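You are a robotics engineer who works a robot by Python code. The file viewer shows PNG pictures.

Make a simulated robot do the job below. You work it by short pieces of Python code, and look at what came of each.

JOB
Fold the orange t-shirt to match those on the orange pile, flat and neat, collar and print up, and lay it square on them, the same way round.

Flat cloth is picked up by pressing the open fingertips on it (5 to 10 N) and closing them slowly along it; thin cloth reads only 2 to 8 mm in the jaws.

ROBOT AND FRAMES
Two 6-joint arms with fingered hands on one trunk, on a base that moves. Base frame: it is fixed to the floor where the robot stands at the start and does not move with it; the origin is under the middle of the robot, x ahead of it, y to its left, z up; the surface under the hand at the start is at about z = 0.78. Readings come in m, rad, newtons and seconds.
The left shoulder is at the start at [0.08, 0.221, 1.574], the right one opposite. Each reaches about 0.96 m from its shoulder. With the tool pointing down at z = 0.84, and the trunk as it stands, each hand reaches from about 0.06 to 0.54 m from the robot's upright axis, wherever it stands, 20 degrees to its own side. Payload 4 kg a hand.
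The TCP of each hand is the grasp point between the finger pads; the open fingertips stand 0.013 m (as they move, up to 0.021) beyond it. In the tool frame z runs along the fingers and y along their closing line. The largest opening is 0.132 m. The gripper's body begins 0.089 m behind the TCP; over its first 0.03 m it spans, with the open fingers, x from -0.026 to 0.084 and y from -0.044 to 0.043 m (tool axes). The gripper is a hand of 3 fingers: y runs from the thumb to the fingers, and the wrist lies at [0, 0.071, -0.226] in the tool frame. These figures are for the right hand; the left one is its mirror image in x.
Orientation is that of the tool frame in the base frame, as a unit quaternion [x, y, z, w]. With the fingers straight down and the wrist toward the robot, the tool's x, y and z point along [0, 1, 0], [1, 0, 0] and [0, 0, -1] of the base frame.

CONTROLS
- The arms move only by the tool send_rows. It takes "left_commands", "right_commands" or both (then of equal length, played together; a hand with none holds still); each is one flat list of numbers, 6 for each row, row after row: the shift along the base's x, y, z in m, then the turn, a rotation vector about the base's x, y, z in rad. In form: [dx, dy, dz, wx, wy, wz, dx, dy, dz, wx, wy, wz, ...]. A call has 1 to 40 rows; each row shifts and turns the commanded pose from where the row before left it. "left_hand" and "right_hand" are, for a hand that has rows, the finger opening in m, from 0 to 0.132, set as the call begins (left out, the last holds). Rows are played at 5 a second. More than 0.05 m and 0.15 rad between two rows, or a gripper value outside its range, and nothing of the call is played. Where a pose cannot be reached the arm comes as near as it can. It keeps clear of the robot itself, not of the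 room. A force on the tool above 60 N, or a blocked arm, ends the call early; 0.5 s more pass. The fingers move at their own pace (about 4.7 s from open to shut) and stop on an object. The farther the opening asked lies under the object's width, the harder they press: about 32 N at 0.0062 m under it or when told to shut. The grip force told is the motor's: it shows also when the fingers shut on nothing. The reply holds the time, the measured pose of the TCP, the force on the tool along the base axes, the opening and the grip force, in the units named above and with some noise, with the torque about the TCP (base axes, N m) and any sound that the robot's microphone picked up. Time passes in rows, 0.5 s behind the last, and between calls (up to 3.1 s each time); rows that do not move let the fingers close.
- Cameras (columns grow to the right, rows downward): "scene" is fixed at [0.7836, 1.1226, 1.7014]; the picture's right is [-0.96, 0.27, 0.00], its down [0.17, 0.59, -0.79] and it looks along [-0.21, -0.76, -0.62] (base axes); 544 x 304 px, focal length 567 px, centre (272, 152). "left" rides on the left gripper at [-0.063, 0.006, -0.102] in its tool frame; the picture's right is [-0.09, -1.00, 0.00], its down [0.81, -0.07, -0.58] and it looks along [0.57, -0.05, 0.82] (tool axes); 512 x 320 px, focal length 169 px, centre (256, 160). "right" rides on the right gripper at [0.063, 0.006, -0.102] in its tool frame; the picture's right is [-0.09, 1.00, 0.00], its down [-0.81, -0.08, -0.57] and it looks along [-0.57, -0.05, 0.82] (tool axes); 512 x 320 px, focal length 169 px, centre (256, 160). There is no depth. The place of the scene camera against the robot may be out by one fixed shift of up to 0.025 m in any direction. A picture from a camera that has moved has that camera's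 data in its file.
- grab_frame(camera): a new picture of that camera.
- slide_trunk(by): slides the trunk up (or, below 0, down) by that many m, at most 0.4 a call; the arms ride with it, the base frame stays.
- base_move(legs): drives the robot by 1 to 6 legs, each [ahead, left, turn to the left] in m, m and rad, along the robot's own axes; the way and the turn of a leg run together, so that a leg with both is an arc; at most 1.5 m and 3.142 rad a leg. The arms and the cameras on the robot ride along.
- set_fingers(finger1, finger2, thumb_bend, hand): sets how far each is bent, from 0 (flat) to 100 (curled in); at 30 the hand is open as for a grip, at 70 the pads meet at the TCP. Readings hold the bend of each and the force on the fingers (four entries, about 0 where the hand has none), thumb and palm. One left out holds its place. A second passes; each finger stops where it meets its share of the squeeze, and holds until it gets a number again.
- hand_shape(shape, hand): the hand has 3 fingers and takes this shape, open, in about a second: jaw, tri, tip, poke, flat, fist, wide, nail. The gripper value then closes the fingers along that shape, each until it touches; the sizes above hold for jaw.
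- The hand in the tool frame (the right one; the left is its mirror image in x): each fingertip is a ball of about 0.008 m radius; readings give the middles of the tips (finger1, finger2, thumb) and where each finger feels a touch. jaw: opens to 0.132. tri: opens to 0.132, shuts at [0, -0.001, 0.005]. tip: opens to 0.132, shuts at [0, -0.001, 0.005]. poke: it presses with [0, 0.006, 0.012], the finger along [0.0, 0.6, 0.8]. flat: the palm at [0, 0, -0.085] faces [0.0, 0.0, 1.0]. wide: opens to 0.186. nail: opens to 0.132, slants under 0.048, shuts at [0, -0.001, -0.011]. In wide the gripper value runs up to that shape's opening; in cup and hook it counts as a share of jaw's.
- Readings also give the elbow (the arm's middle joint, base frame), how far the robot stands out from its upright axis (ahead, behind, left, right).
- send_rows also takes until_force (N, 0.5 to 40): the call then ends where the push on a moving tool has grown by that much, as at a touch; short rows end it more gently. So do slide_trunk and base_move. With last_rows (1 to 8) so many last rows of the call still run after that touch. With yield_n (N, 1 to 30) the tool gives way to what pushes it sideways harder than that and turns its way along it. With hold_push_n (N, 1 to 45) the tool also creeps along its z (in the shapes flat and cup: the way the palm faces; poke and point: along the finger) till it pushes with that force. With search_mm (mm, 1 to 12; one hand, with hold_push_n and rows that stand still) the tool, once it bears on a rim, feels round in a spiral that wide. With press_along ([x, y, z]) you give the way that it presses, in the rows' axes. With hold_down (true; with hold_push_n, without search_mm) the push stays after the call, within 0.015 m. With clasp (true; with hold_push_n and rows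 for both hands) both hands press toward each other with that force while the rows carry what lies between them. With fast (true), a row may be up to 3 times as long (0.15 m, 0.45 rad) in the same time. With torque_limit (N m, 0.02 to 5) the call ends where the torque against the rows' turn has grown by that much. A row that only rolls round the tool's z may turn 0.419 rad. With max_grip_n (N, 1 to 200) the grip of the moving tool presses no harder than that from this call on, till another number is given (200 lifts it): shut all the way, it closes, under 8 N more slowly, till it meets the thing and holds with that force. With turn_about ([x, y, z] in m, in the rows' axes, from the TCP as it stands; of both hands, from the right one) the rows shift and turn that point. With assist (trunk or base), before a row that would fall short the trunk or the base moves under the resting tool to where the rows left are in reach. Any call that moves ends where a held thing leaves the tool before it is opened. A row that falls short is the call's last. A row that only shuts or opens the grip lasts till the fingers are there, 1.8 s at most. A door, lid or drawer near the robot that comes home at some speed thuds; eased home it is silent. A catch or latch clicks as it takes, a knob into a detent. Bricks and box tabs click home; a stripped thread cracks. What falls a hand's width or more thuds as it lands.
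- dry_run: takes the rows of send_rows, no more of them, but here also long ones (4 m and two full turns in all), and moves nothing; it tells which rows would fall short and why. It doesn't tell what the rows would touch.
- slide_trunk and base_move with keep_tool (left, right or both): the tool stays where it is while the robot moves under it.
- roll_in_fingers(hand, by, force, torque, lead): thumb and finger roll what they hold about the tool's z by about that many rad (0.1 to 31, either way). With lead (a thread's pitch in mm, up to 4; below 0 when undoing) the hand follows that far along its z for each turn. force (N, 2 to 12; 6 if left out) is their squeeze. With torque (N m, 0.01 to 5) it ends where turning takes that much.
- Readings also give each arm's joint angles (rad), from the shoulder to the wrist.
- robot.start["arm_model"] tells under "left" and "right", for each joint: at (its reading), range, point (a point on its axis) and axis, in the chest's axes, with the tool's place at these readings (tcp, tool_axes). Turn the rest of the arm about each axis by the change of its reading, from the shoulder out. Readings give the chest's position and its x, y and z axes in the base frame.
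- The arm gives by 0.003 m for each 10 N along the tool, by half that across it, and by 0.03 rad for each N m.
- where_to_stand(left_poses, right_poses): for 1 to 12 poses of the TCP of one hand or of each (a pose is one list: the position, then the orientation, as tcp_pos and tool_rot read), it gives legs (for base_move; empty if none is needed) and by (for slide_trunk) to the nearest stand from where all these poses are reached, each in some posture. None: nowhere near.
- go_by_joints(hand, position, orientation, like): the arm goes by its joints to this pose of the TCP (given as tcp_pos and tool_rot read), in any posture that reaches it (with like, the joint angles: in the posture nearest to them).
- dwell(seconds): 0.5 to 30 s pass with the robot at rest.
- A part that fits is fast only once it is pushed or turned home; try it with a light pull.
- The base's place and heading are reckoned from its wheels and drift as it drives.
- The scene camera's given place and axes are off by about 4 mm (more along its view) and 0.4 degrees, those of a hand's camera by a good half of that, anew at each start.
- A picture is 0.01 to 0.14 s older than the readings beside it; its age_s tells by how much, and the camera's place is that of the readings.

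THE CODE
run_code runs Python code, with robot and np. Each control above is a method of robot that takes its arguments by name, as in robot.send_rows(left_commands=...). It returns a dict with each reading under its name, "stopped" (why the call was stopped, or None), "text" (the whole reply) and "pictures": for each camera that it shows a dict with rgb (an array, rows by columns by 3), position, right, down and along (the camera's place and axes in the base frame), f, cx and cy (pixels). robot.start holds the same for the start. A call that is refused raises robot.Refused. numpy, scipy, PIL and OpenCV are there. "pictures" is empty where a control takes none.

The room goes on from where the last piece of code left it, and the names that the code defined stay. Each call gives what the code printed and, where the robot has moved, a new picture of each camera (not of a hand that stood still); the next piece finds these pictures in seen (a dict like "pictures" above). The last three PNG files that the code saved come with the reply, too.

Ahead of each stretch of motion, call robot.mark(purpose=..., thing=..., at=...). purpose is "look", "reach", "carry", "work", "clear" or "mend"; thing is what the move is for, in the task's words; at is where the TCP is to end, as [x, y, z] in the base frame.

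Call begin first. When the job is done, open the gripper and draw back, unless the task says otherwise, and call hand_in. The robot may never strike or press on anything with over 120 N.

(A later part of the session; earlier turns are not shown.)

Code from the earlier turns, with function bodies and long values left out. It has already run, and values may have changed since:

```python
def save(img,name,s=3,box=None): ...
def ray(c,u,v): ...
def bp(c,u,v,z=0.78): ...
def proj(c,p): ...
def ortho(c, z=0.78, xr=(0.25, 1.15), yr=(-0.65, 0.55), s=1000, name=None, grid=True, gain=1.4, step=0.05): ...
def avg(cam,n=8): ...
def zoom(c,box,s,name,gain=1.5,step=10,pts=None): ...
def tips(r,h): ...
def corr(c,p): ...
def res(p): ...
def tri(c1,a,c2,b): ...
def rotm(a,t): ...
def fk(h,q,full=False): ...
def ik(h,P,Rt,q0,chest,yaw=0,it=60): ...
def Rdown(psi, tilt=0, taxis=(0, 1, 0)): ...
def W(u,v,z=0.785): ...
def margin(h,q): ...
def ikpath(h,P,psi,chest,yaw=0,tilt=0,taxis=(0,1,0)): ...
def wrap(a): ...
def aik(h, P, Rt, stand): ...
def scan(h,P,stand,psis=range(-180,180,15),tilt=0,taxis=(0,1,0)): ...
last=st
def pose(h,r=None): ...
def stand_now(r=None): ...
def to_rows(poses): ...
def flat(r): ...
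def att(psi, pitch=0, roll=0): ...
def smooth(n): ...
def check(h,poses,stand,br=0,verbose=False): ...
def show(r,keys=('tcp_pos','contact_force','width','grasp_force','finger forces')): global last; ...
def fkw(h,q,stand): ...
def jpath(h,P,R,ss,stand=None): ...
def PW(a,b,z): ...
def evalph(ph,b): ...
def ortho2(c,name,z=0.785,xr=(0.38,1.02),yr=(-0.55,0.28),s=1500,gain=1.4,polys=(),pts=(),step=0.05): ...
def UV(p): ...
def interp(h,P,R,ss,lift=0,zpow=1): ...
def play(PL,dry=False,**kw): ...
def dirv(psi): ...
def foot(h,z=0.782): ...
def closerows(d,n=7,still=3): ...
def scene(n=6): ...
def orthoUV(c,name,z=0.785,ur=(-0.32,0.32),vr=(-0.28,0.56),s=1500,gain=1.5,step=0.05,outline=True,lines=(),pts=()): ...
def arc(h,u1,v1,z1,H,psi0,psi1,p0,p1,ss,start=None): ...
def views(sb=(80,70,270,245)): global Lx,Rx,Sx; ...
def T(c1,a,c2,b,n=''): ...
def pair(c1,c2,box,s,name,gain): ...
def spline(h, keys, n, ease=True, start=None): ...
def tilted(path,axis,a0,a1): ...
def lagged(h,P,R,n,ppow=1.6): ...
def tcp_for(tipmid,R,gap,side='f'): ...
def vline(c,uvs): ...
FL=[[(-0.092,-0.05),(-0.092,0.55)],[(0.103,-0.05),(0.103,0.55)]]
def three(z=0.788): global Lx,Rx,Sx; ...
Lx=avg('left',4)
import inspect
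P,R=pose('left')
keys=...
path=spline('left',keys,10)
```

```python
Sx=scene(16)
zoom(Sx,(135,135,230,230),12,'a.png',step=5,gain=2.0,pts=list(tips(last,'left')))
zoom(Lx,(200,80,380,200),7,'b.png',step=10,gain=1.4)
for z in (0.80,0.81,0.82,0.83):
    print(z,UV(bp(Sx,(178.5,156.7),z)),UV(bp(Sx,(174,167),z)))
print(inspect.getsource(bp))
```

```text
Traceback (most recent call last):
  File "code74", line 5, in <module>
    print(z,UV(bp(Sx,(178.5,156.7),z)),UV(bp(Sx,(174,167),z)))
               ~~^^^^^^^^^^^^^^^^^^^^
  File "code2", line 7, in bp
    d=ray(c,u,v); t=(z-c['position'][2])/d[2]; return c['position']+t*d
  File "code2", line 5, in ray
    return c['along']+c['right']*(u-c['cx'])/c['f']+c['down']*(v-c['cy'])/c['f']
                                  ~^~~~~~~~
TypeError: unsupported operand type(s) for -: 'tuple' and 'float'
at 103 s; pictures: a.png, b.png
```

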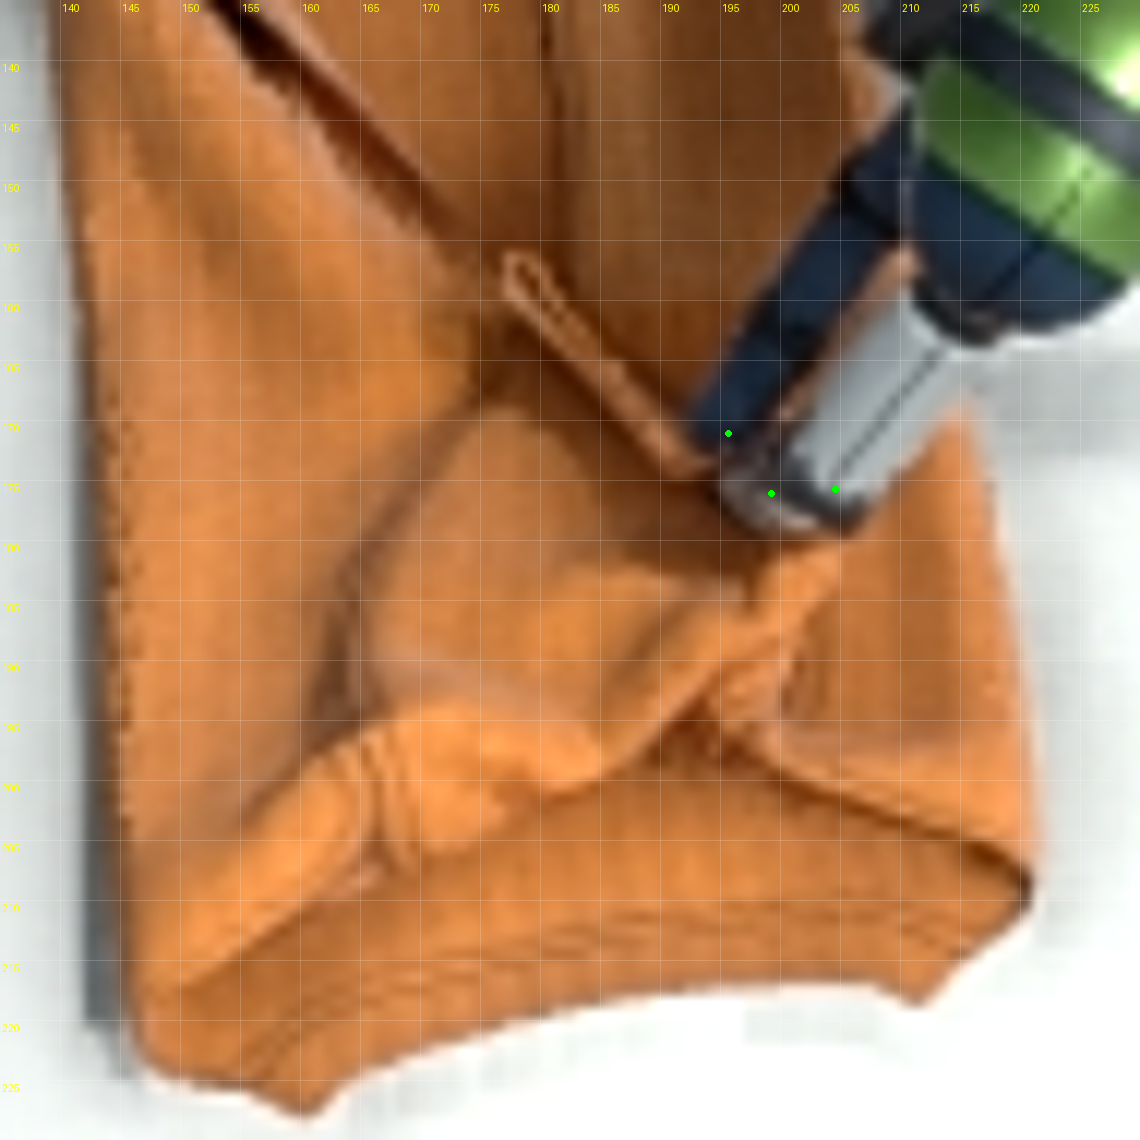

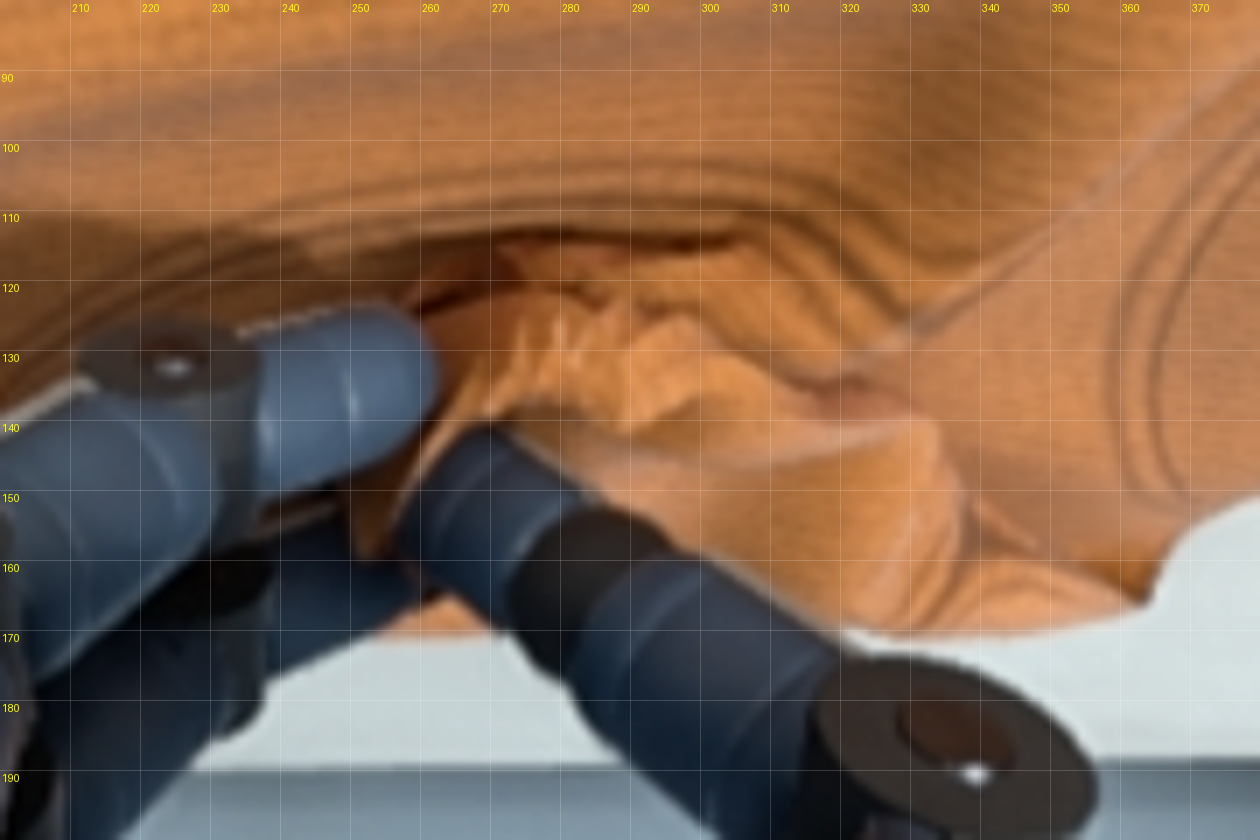

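```python
for z in (0.80,0.81,0.82,0.83):
    print(z,UV(bp(Sx,178.5,156.7,z)),UV(bp(Sx,174,167,z)),UV(bp(Sx,205,180,z)))
keys=[(0,0,0,0,-116,1.5,35),(0.3,0.0,0.358,0.895,-126,1.5,22),(0.6,0.070,0.347,0.943,-138,1.5,10),(0.85,0.128,0.345,0.938,-146,1.5,0),(1,0.132,0.345,0.922,-146,1.5,0)]
path=spline('left',keys,12)
check('left',path,stand_now())
print(np.abs(to_rows(path)).max(0))
keys2=[(0,0,0,0,-146,1.5,0),(0.35,0.065,0.345,0.925,-146,-6,0),(0.7,0.0,0.345,0.882,-146,-18,0),(1,-0.040,0.345,0.832,-146,-28,0)]
p2=spline('left',keys2,10,start=path[-1])
check('left',p2,stand_now())
play({'left':path+p2[1:]},dry=True)
```

```text
0.8 [-0.0162  0.2696] [0.0026 0.3063] [-0.0584  0.379 ]
0.81 [-0.0146  0.2823] [0.0039 0.3186] [-0.0563  0.3904]
0.82 [-0.0131  0.295 ] [0.0053 0.3309] [-0.0543  0.4019]
0.83 [-0.0115  0.3077] [0.0066 0.3432] [-0.0523  0.4134]
left margins 0.48 0.45 0.42 0.39 0.39 0.41 0.46 0.43 0.43 0.44 0.46 0.48 0.49 | max step 0.16 | max D 0.526 | min elbow z 1.02
[0.028  0.0054 0.0208 0.0672 0.0567 0.0774]
left margins 0.49 0.49 0.48 0.49 0.50 0.54 0.54 0.56 0.60 0.60 0.59 | max step 0.13 | max D 0.526 | min elbow z 1.02
every row is in reach
left fingertips at the last pose, as now bent (base frame): [[0.668, 0.056, 0.826], [0.683, 0.037, 0.826], [0.683, 0.052, 0.833]]
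at 103 s; pictures: scene
```

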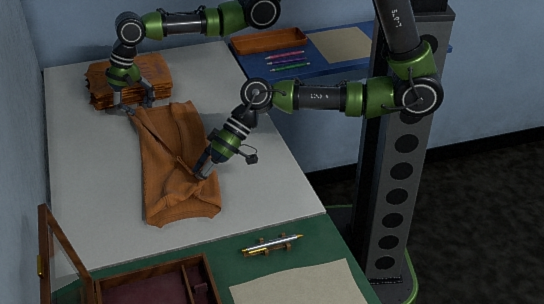

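```python
robot.mark(purpose='mend',thing='far side fold of the orange t-shirt',at=list(path[-1][0]))
play({'left':path})
views()
orthoUV(Sx,'b.png',z=0.786,lines=FL,ur=(-0.16,0.2),vr=(-0.1,0.56),s=2000)
zoom(Lx,(0,0,512,320),2,'c.png',step=0,gain=1.3)
```

```text
t 105.9 stopped: None | base [0.2243, -0.0563, -0.193] chest [0.2261, -0.0567, 1.4003]
   left tcp_pos=[0.8472, 0.0569, 0.9221] contact_force=[-1.1, 0.0, 0.0] width=0.0 grasp_force=32.2 finger forces=[0.0, 0.0, 0.1, 0.0, 0.1, 0.1]
   right tcp_pos=[0.7778, -0.2685, 0.8082] contact_force=[0.0, 0.5, 1.1] width=0.0329 grasp_force=0.0 finger forces=[0.0, 0.1, 0.0, 0.1, 0.0, 0.1]
at 106 s; pictures: scene, left, a.png, b.png, c.png
```

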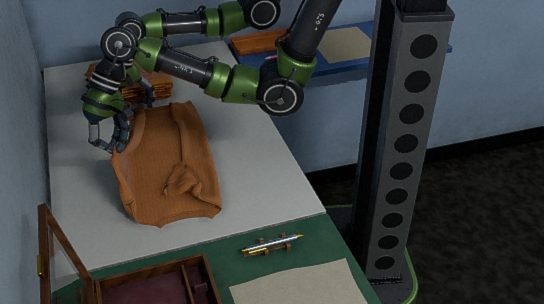

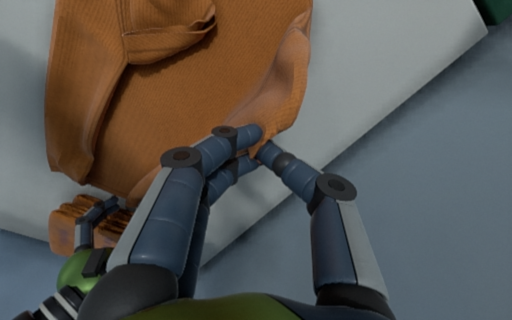

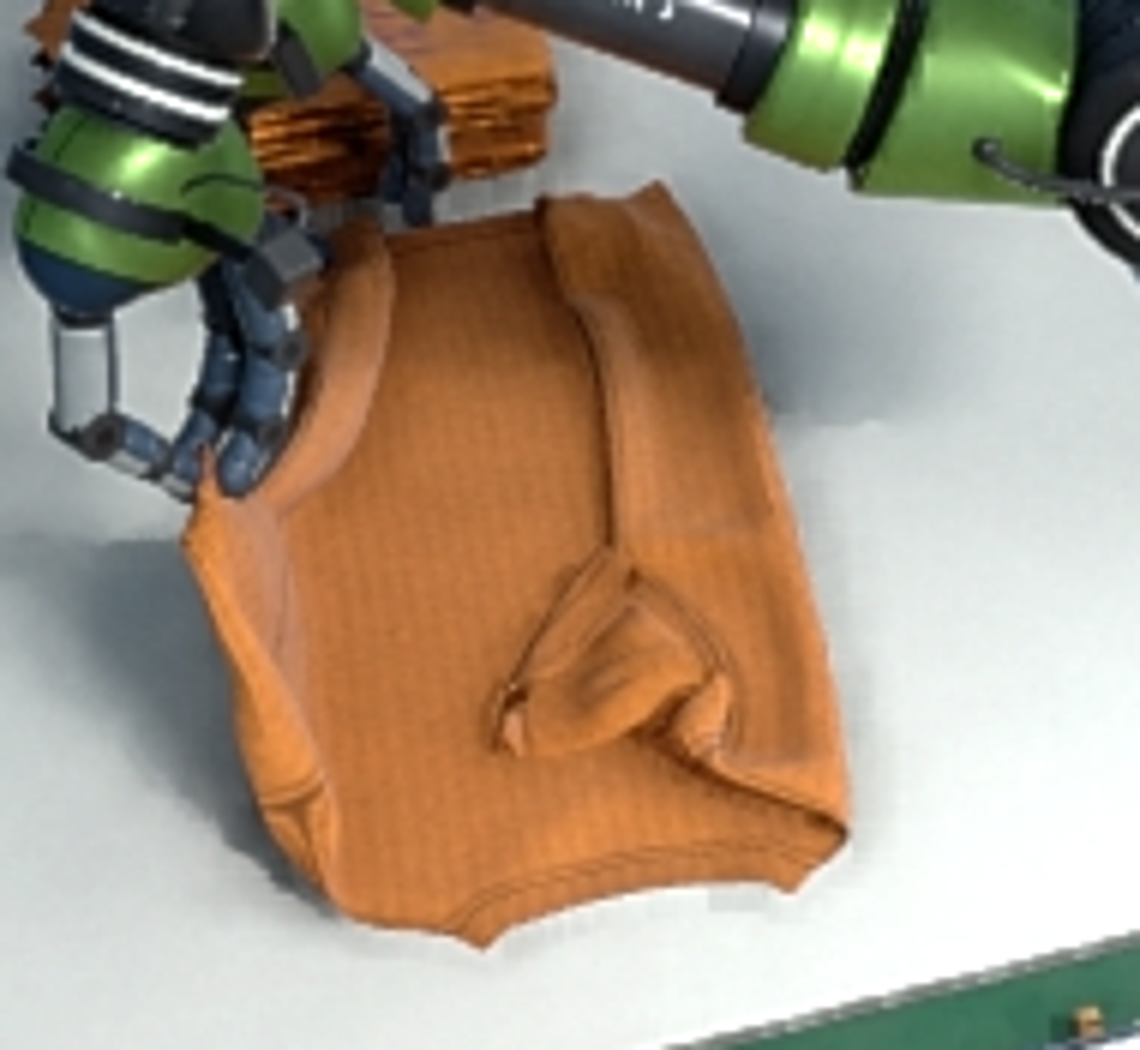

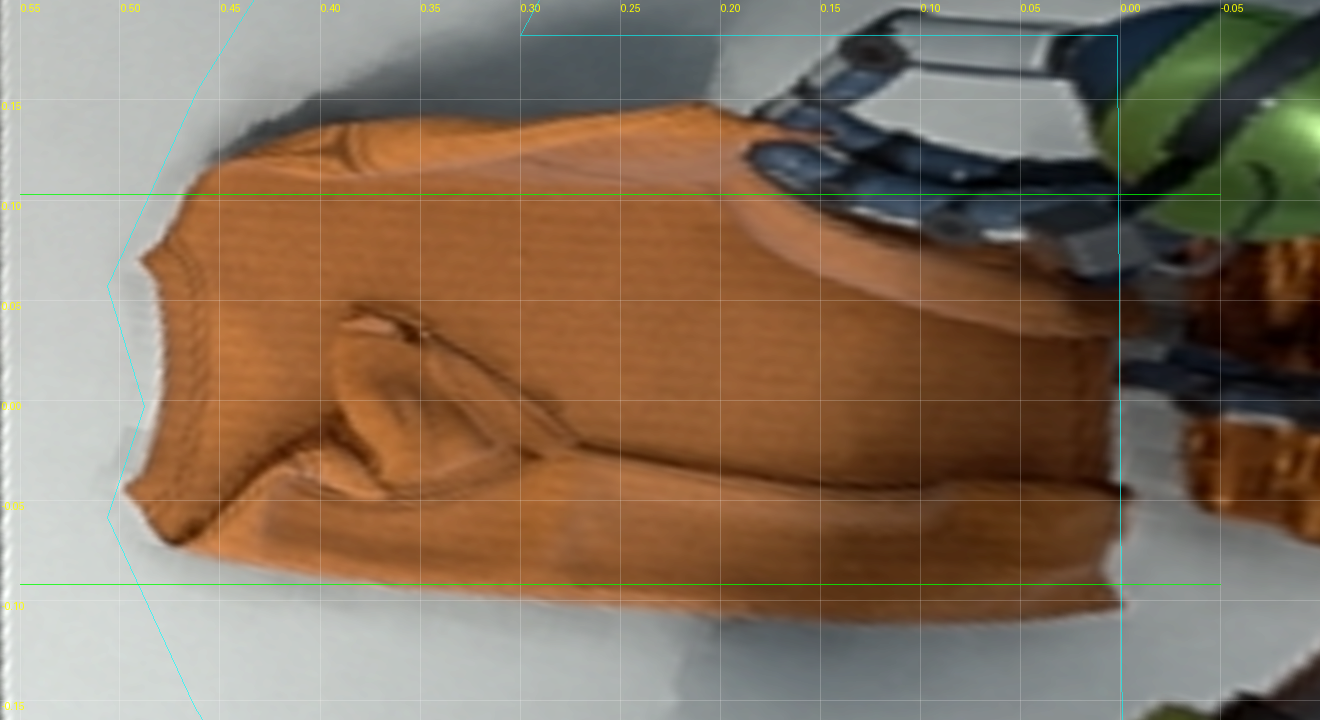

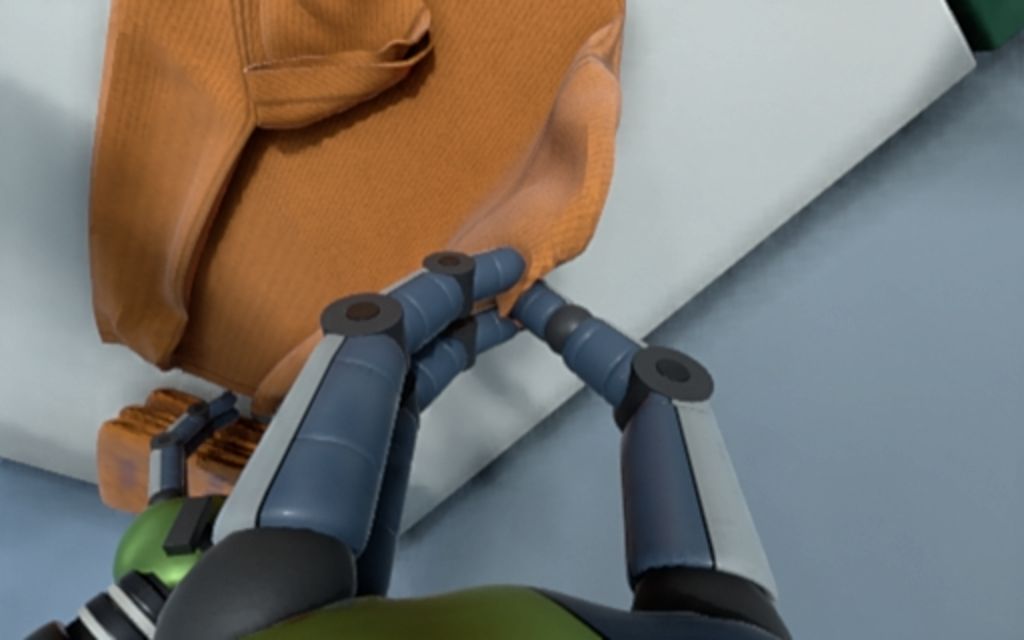

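```python
keys2=[(0,0,0,0,-146,1.5,0),(0.35,0.068,0.346,0.918,-146,-6,0),(0.7,0.005,0.347,0.876,-146,-18,0),(1,-0.032,0.347,0.832,-146,-28,0)]
p2=spline('left',keys2,10)
robot.mark(purpose='mend',thing='far side fold of the orange t-shirt',at=list(p2[-1][0]))
play({'left':p2})
views()
orthoUV(Sx,'b.png',z=0.786,lines=FL,ur=(-0.16,0.2),vr=(-0.1,0.56),s=2000)
zoom(Lx,(0,0,512,320),2,'c.png',step=0,gain=1.3)
```

```text
t 108.6 stopped: None | base [0.2243, -0.0563, -0.193] chest [0.2248, -0.0565, 1.4003]
   left tcp_pos=[0.6829, 0.0493, 0.8323] contact_force=[0.6, 0.6, 0.1] width=0.0 grasp_force=31.6 finger forces=[0.0, 0.0, 0.0, 0.0, 0.1, 0.0]
   right tcp_pos=[0.7778, -0.2685, 0.8083] contact_force=[0.2, 0.0, 1.1] width=0.0329 grasp_force=0.0 finger forces=[0.1, 0.1, 0.0, 0.1, 0.0, 0.0]
at 109 s; pictures: scene, left, a.png, b.png, c.png
```

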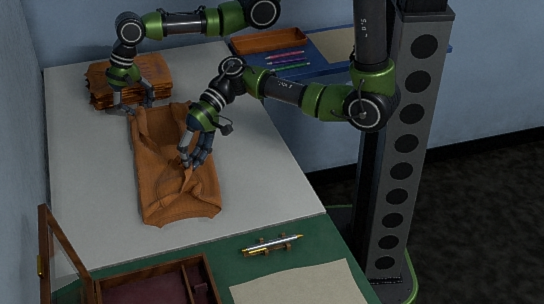

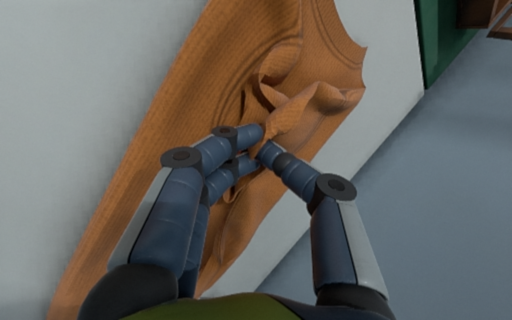

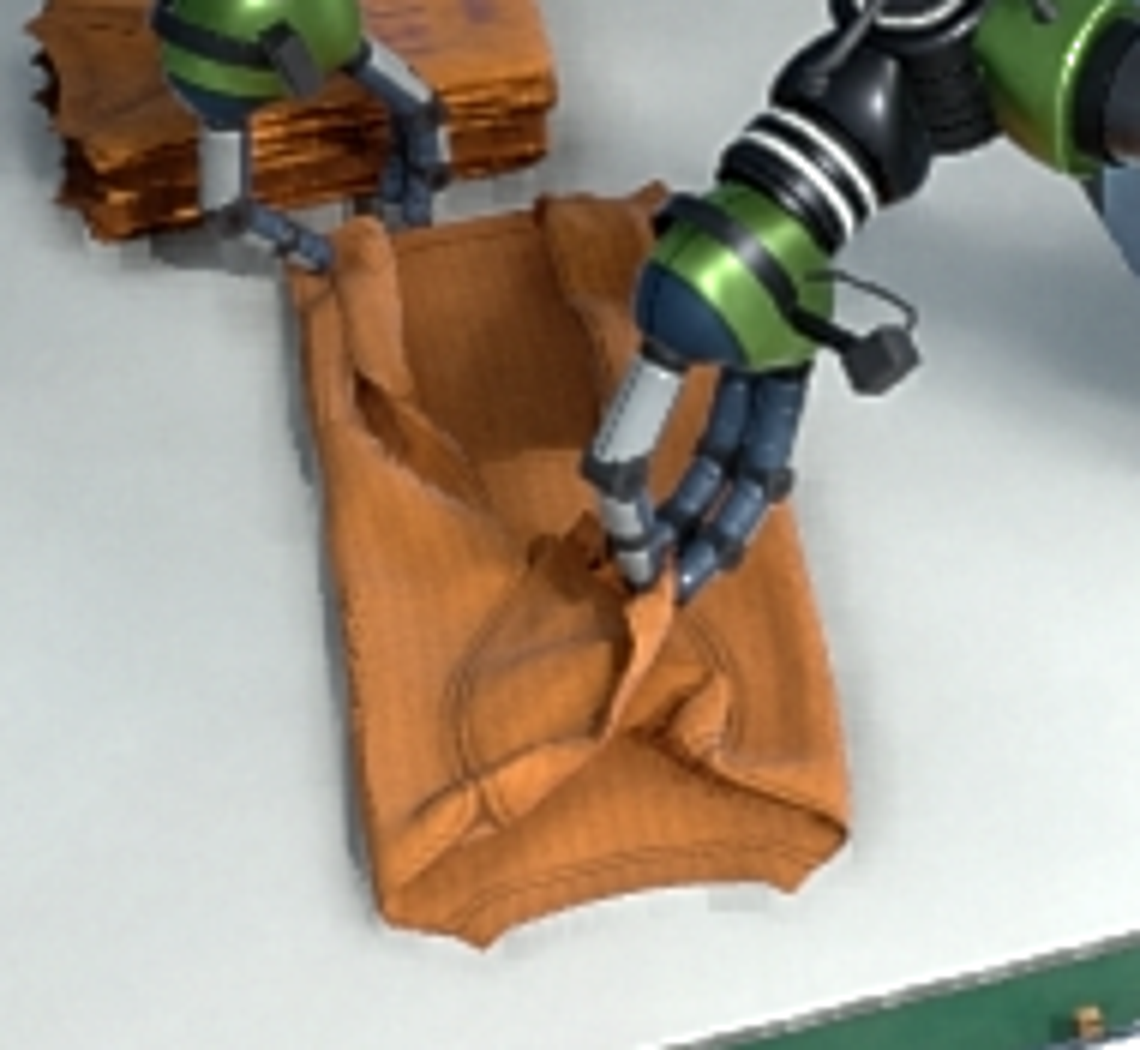

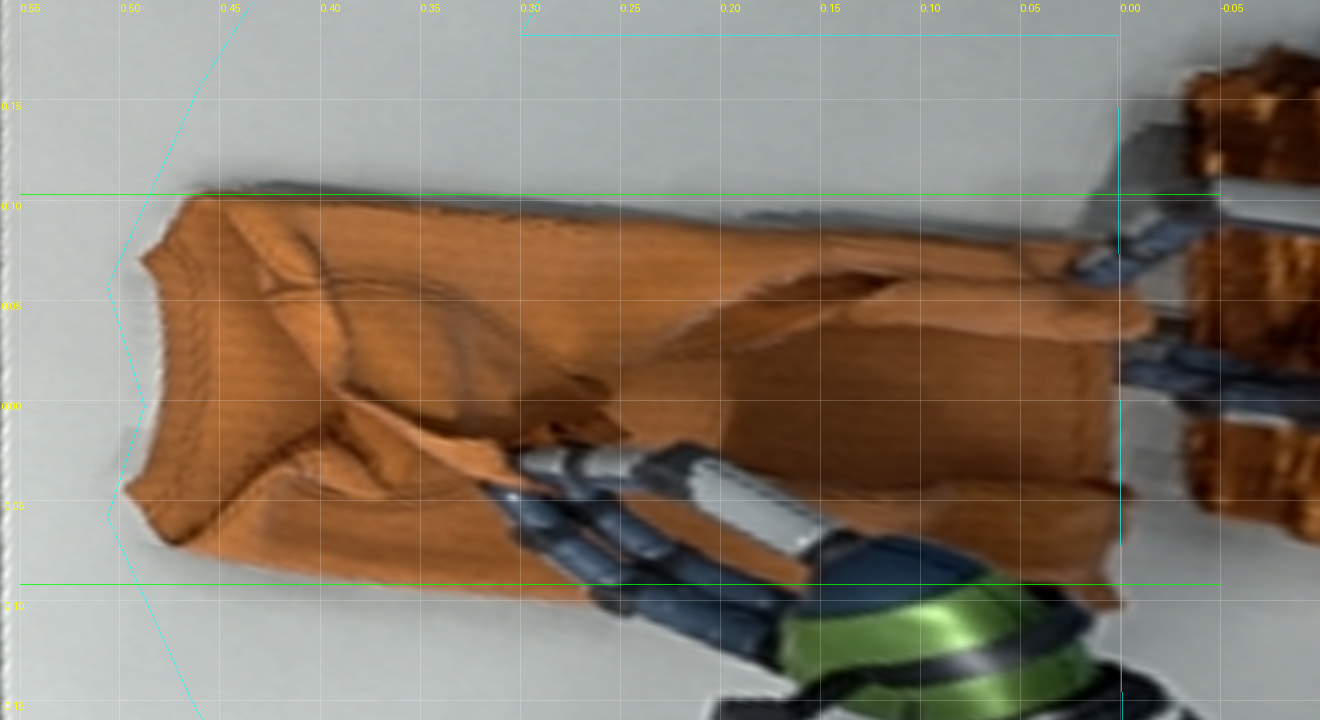

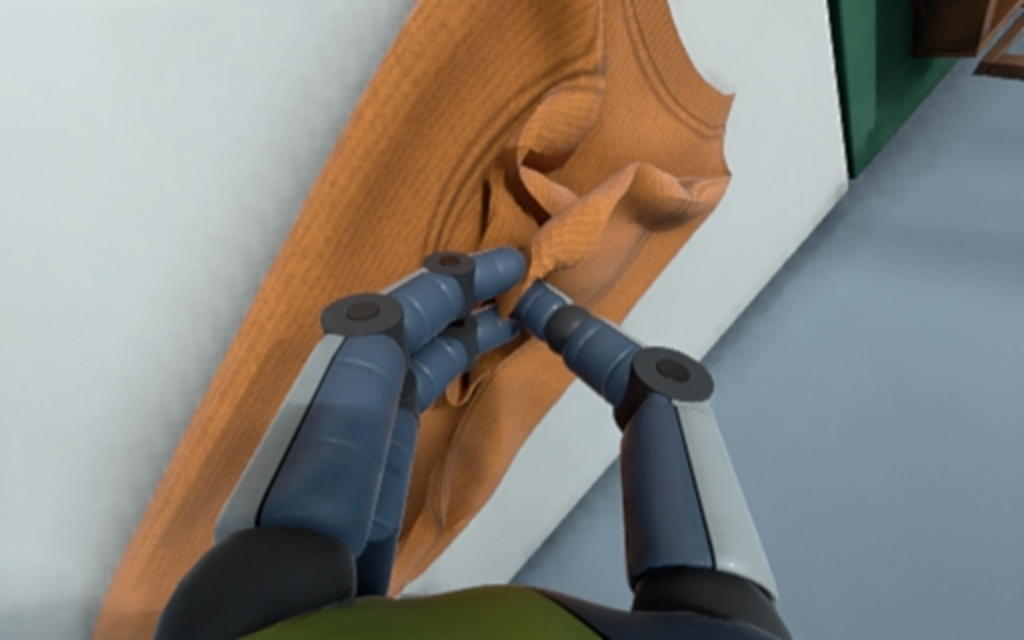

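```python
pa=spline('left',[(0,0,0,0,-146,-28,0),(0.5,-0.040,0.351,0.825,-146,-32,0),(1,-0.046,0.354,0.816,-146,-35,0)],3)
robot.mark(purpose='mend',thing='far sleeve of the orange t-shirt',at=list(pa[-1][0]))
play({'left':pa})
print([np.r_[UV(p),p[2]] for p in tips(last,'left')])
views()
orthoUV(Sx,'b.png',z=0.786,lines=FL,ur=(-0.16,0.2),vr=(-0.1,0.56),s=2000)
zoom(Lx,(130,0,400,240),4,'c.png',step=0,gain=1.3)
```

```text
t 109.7 stopped: None | base [0.2243, -0.0563, -0.193] chest [0.2248, -0.0565, 1.4003]
   left tcp_pos=[0.6698, 0.0553, 0.816] contact_force=[0.3, 0.8, -1.1] width=0.0 grasp_force=31.7 finger forces=[0.0, 0.0, 0.1, 0.0, 0.1, 0.0]
   right tcp_pos=[0.7777, -0.2685, 0.8083] contact_force=[0.0, 0.3, 1.1] width=0.0329 grasp_force=0.0 finger forces=[0.0, 0.0, 0.0, 0.1, 0.1, 0.1]
[array([-0.051 ,  0.3643,  0.8101]), array([-0.0374,  0.3441,  0.8101]), array([-0.0377,  0.3583,  0.8166])]
at 110 s; pictures: scene, left, a.png, b.png, c.png
```

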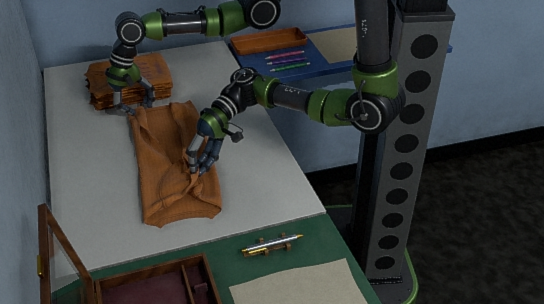

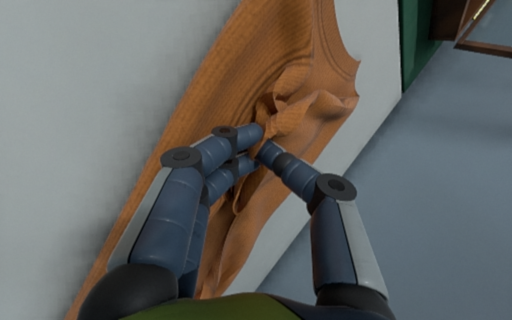

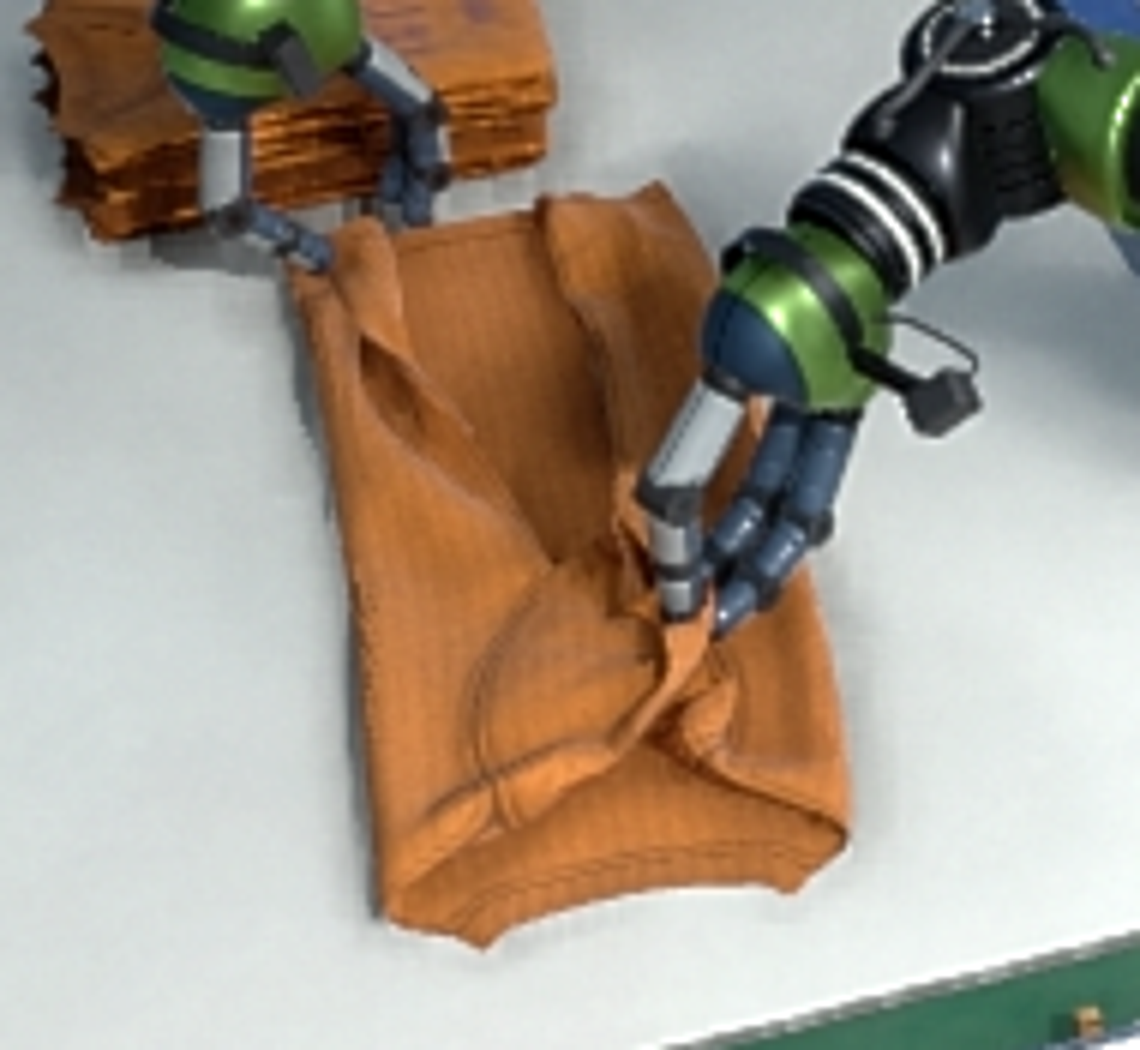

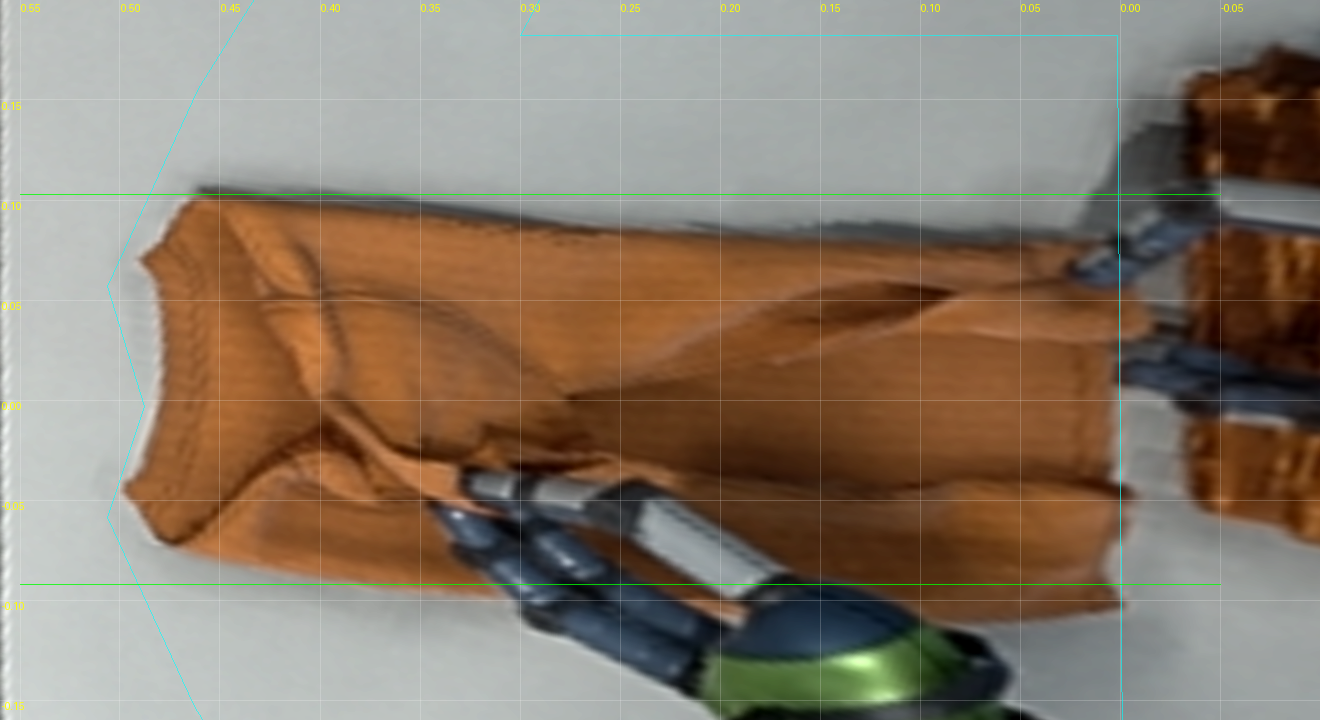

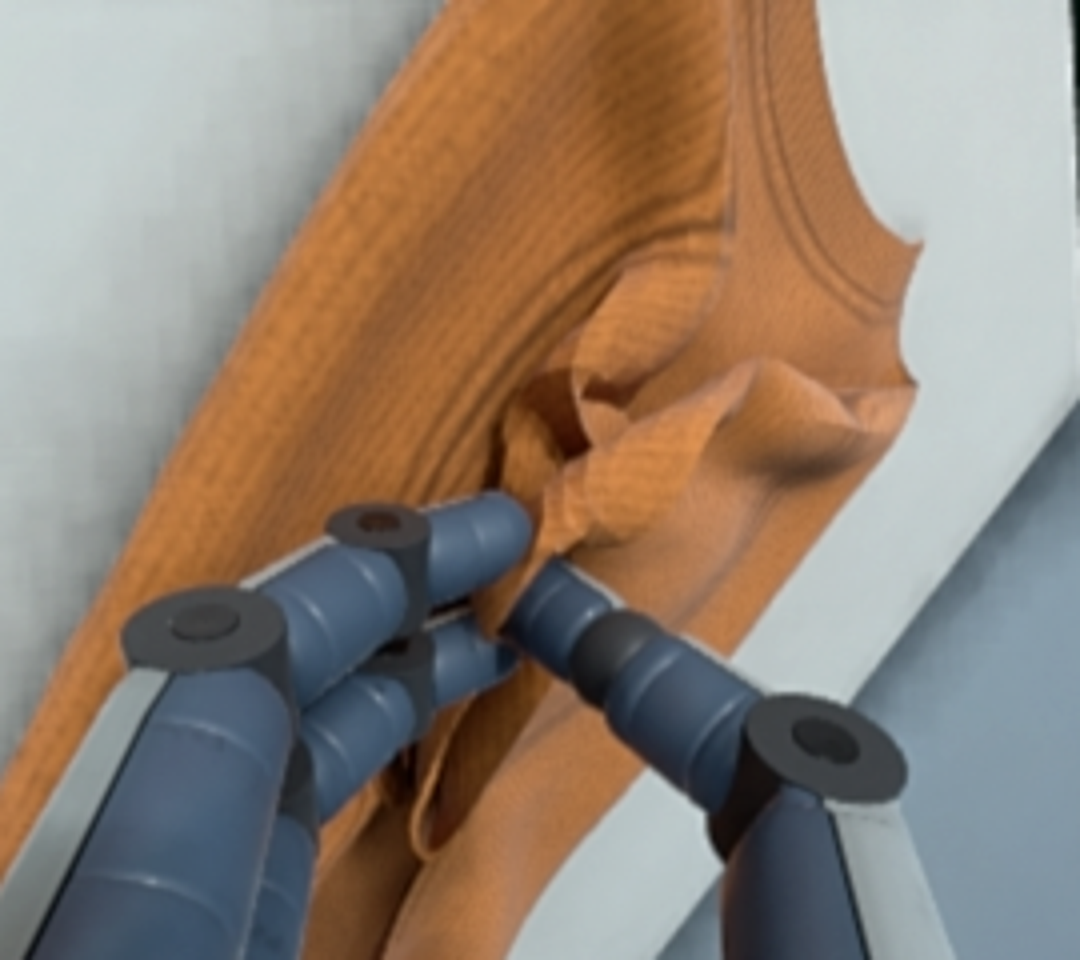

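```python
keys=[(0,0,0,0,-146,-35,0),(0.35,-0.046,0.354,0.821,-146,-28,0),(0.55,-0.056,0.352,0.821,-146,-12,0),(0.8,-0.082,0.352,0.821,-146,0,0),(1,-0.100,0.352,0.838,-146,0,0)]
pa=spline('left',keys,10,ease=False)
for p,R in pa:
    f=p+R@np.array([0,0.019,0.005]);t=p+R@np.array([0,-0.019,0.004]);print(np.r_[UV(f),f[2]],np.r_[UV(t),t[2]])
robot.mark(purpose='clear',thing='far sleeve of the orange t-shirt',at=list(pa[-1][0]))
play({'left':pa},left_hand=0.022)
views()
orthoUV(Sx,'b.png',z=0.786,lines=FL,ur=(-0.16,0.2),vr=(-0.1,0.56),s=2000)
zoom(Lx,(130,0,450,320),3,'c.png',step=0,gain=1.3)
```

```text
[-0.0557  0.3473  0.801 ] [-0.0296  0.363   0.8237]
[-0.0561  0.3474  0.8033] [-0.0295  0.3631  0.8256]
[-0.0568  0.3472  0.8055] [-0.0296  0.3632  0.8267]
[-0.0578  0.3469  0.8071] [-0.0298  0.3634  0.8268]
[-0.0601  0.346   0.8084] [-0.0308  0.3633  0.8254]
[-0.0672  0.3437  0.811 ] [-0.0359  0.3621  0.8224]
[-0.0756  0.3429  0.8131] [-0.0434  0.3618  0.82  ]
[-0.0871  0.3425  0.8151] [-0.0545  0.3617  0.8179]
[-0.0984  0.3424  0.816 ] [-0.0656  0.3616  0.817 ]
[-0.1077  0.3424  0.8214] [-0.0749  0.3616  0.8224]
[-0.1164  0.3424  0.833 ] [-0.0836  0.3616  0.834 ]
Traceback (most recent call last):
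  File "code79", line 6, in <module>
    play({'left':pa},left_hand=0.022)
    ~~~~^^^^^^^^^^^^^^^^^^^^^^^^^^^^^
  File "code19", line 14, in play
    return show(robot.send_rows(**a,**kw))
                ~~~~~~~~~~~~~~~^^^^^^^^^^
Refused: row 5 steps farther than a row can; nothing moved
at 110 s; pictures: scene
```

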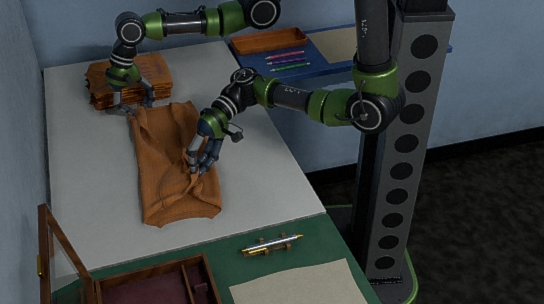

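```python
keys=[(0,0,0,0,-146,-35,0),(0.25,-0.046,0.354,0.820,-146,-24,0),(0.5,-0.054,0.352,0.819,-146,-5,0),(0.78,-0.080,0.352,0.819,-146,4,0),(1,-0.100,0.352,0.836,-146,4,0)]
pa=spline('left',keys,12,ease=False)
print(np.linalg.norm(to_rows(pa)[:,3:],axis=1))
robot.mark(purpose='clear',thing='far sleeve of the orange t-shirt',at=list(pa[-1][0]))
play({'left':pa},left_hand=0.022)
views()
orthoUV(Sx,'b.png',z=0.786,lines=FL,ur=(-0.16,0.2),vr=(-0.1,0.56),s=2000)
zoom(Lx,(130,0,450,320),3,'c.png',step=0,gain=1.3)
```

```text
[0.054  0.0654 0.0768 0.1073 0.1269 0.0974 0.0661 0.0563 0.0319 0.0027 0.     0.    ]
t 112.6 stopped: None | base [0.2243, -0.0563, -0.193] chest [0.2246, -0.0564, 1.4003]
   left tcp_pos=[0.6144, 0.0505, 0.8355] contact_force=[-0.6, 0.2, -0.5] width=0.0223 grasp_force=0.0 finger forces=[0.0, 0.0, 0.0, 0.0, 0.0, 0.1]
   right tcp_pos=[0.7777, -0.2685, 0.8083] contact_force=[0.1, 0.3, 1.1] width=0.0329 grasp_force=0.0 finger forces=[0.0, 0.0, 0.1, 0.0, 0.0, 0.1]
at 113 s; pictures: scene, left, a.png, b.png, c.png
```

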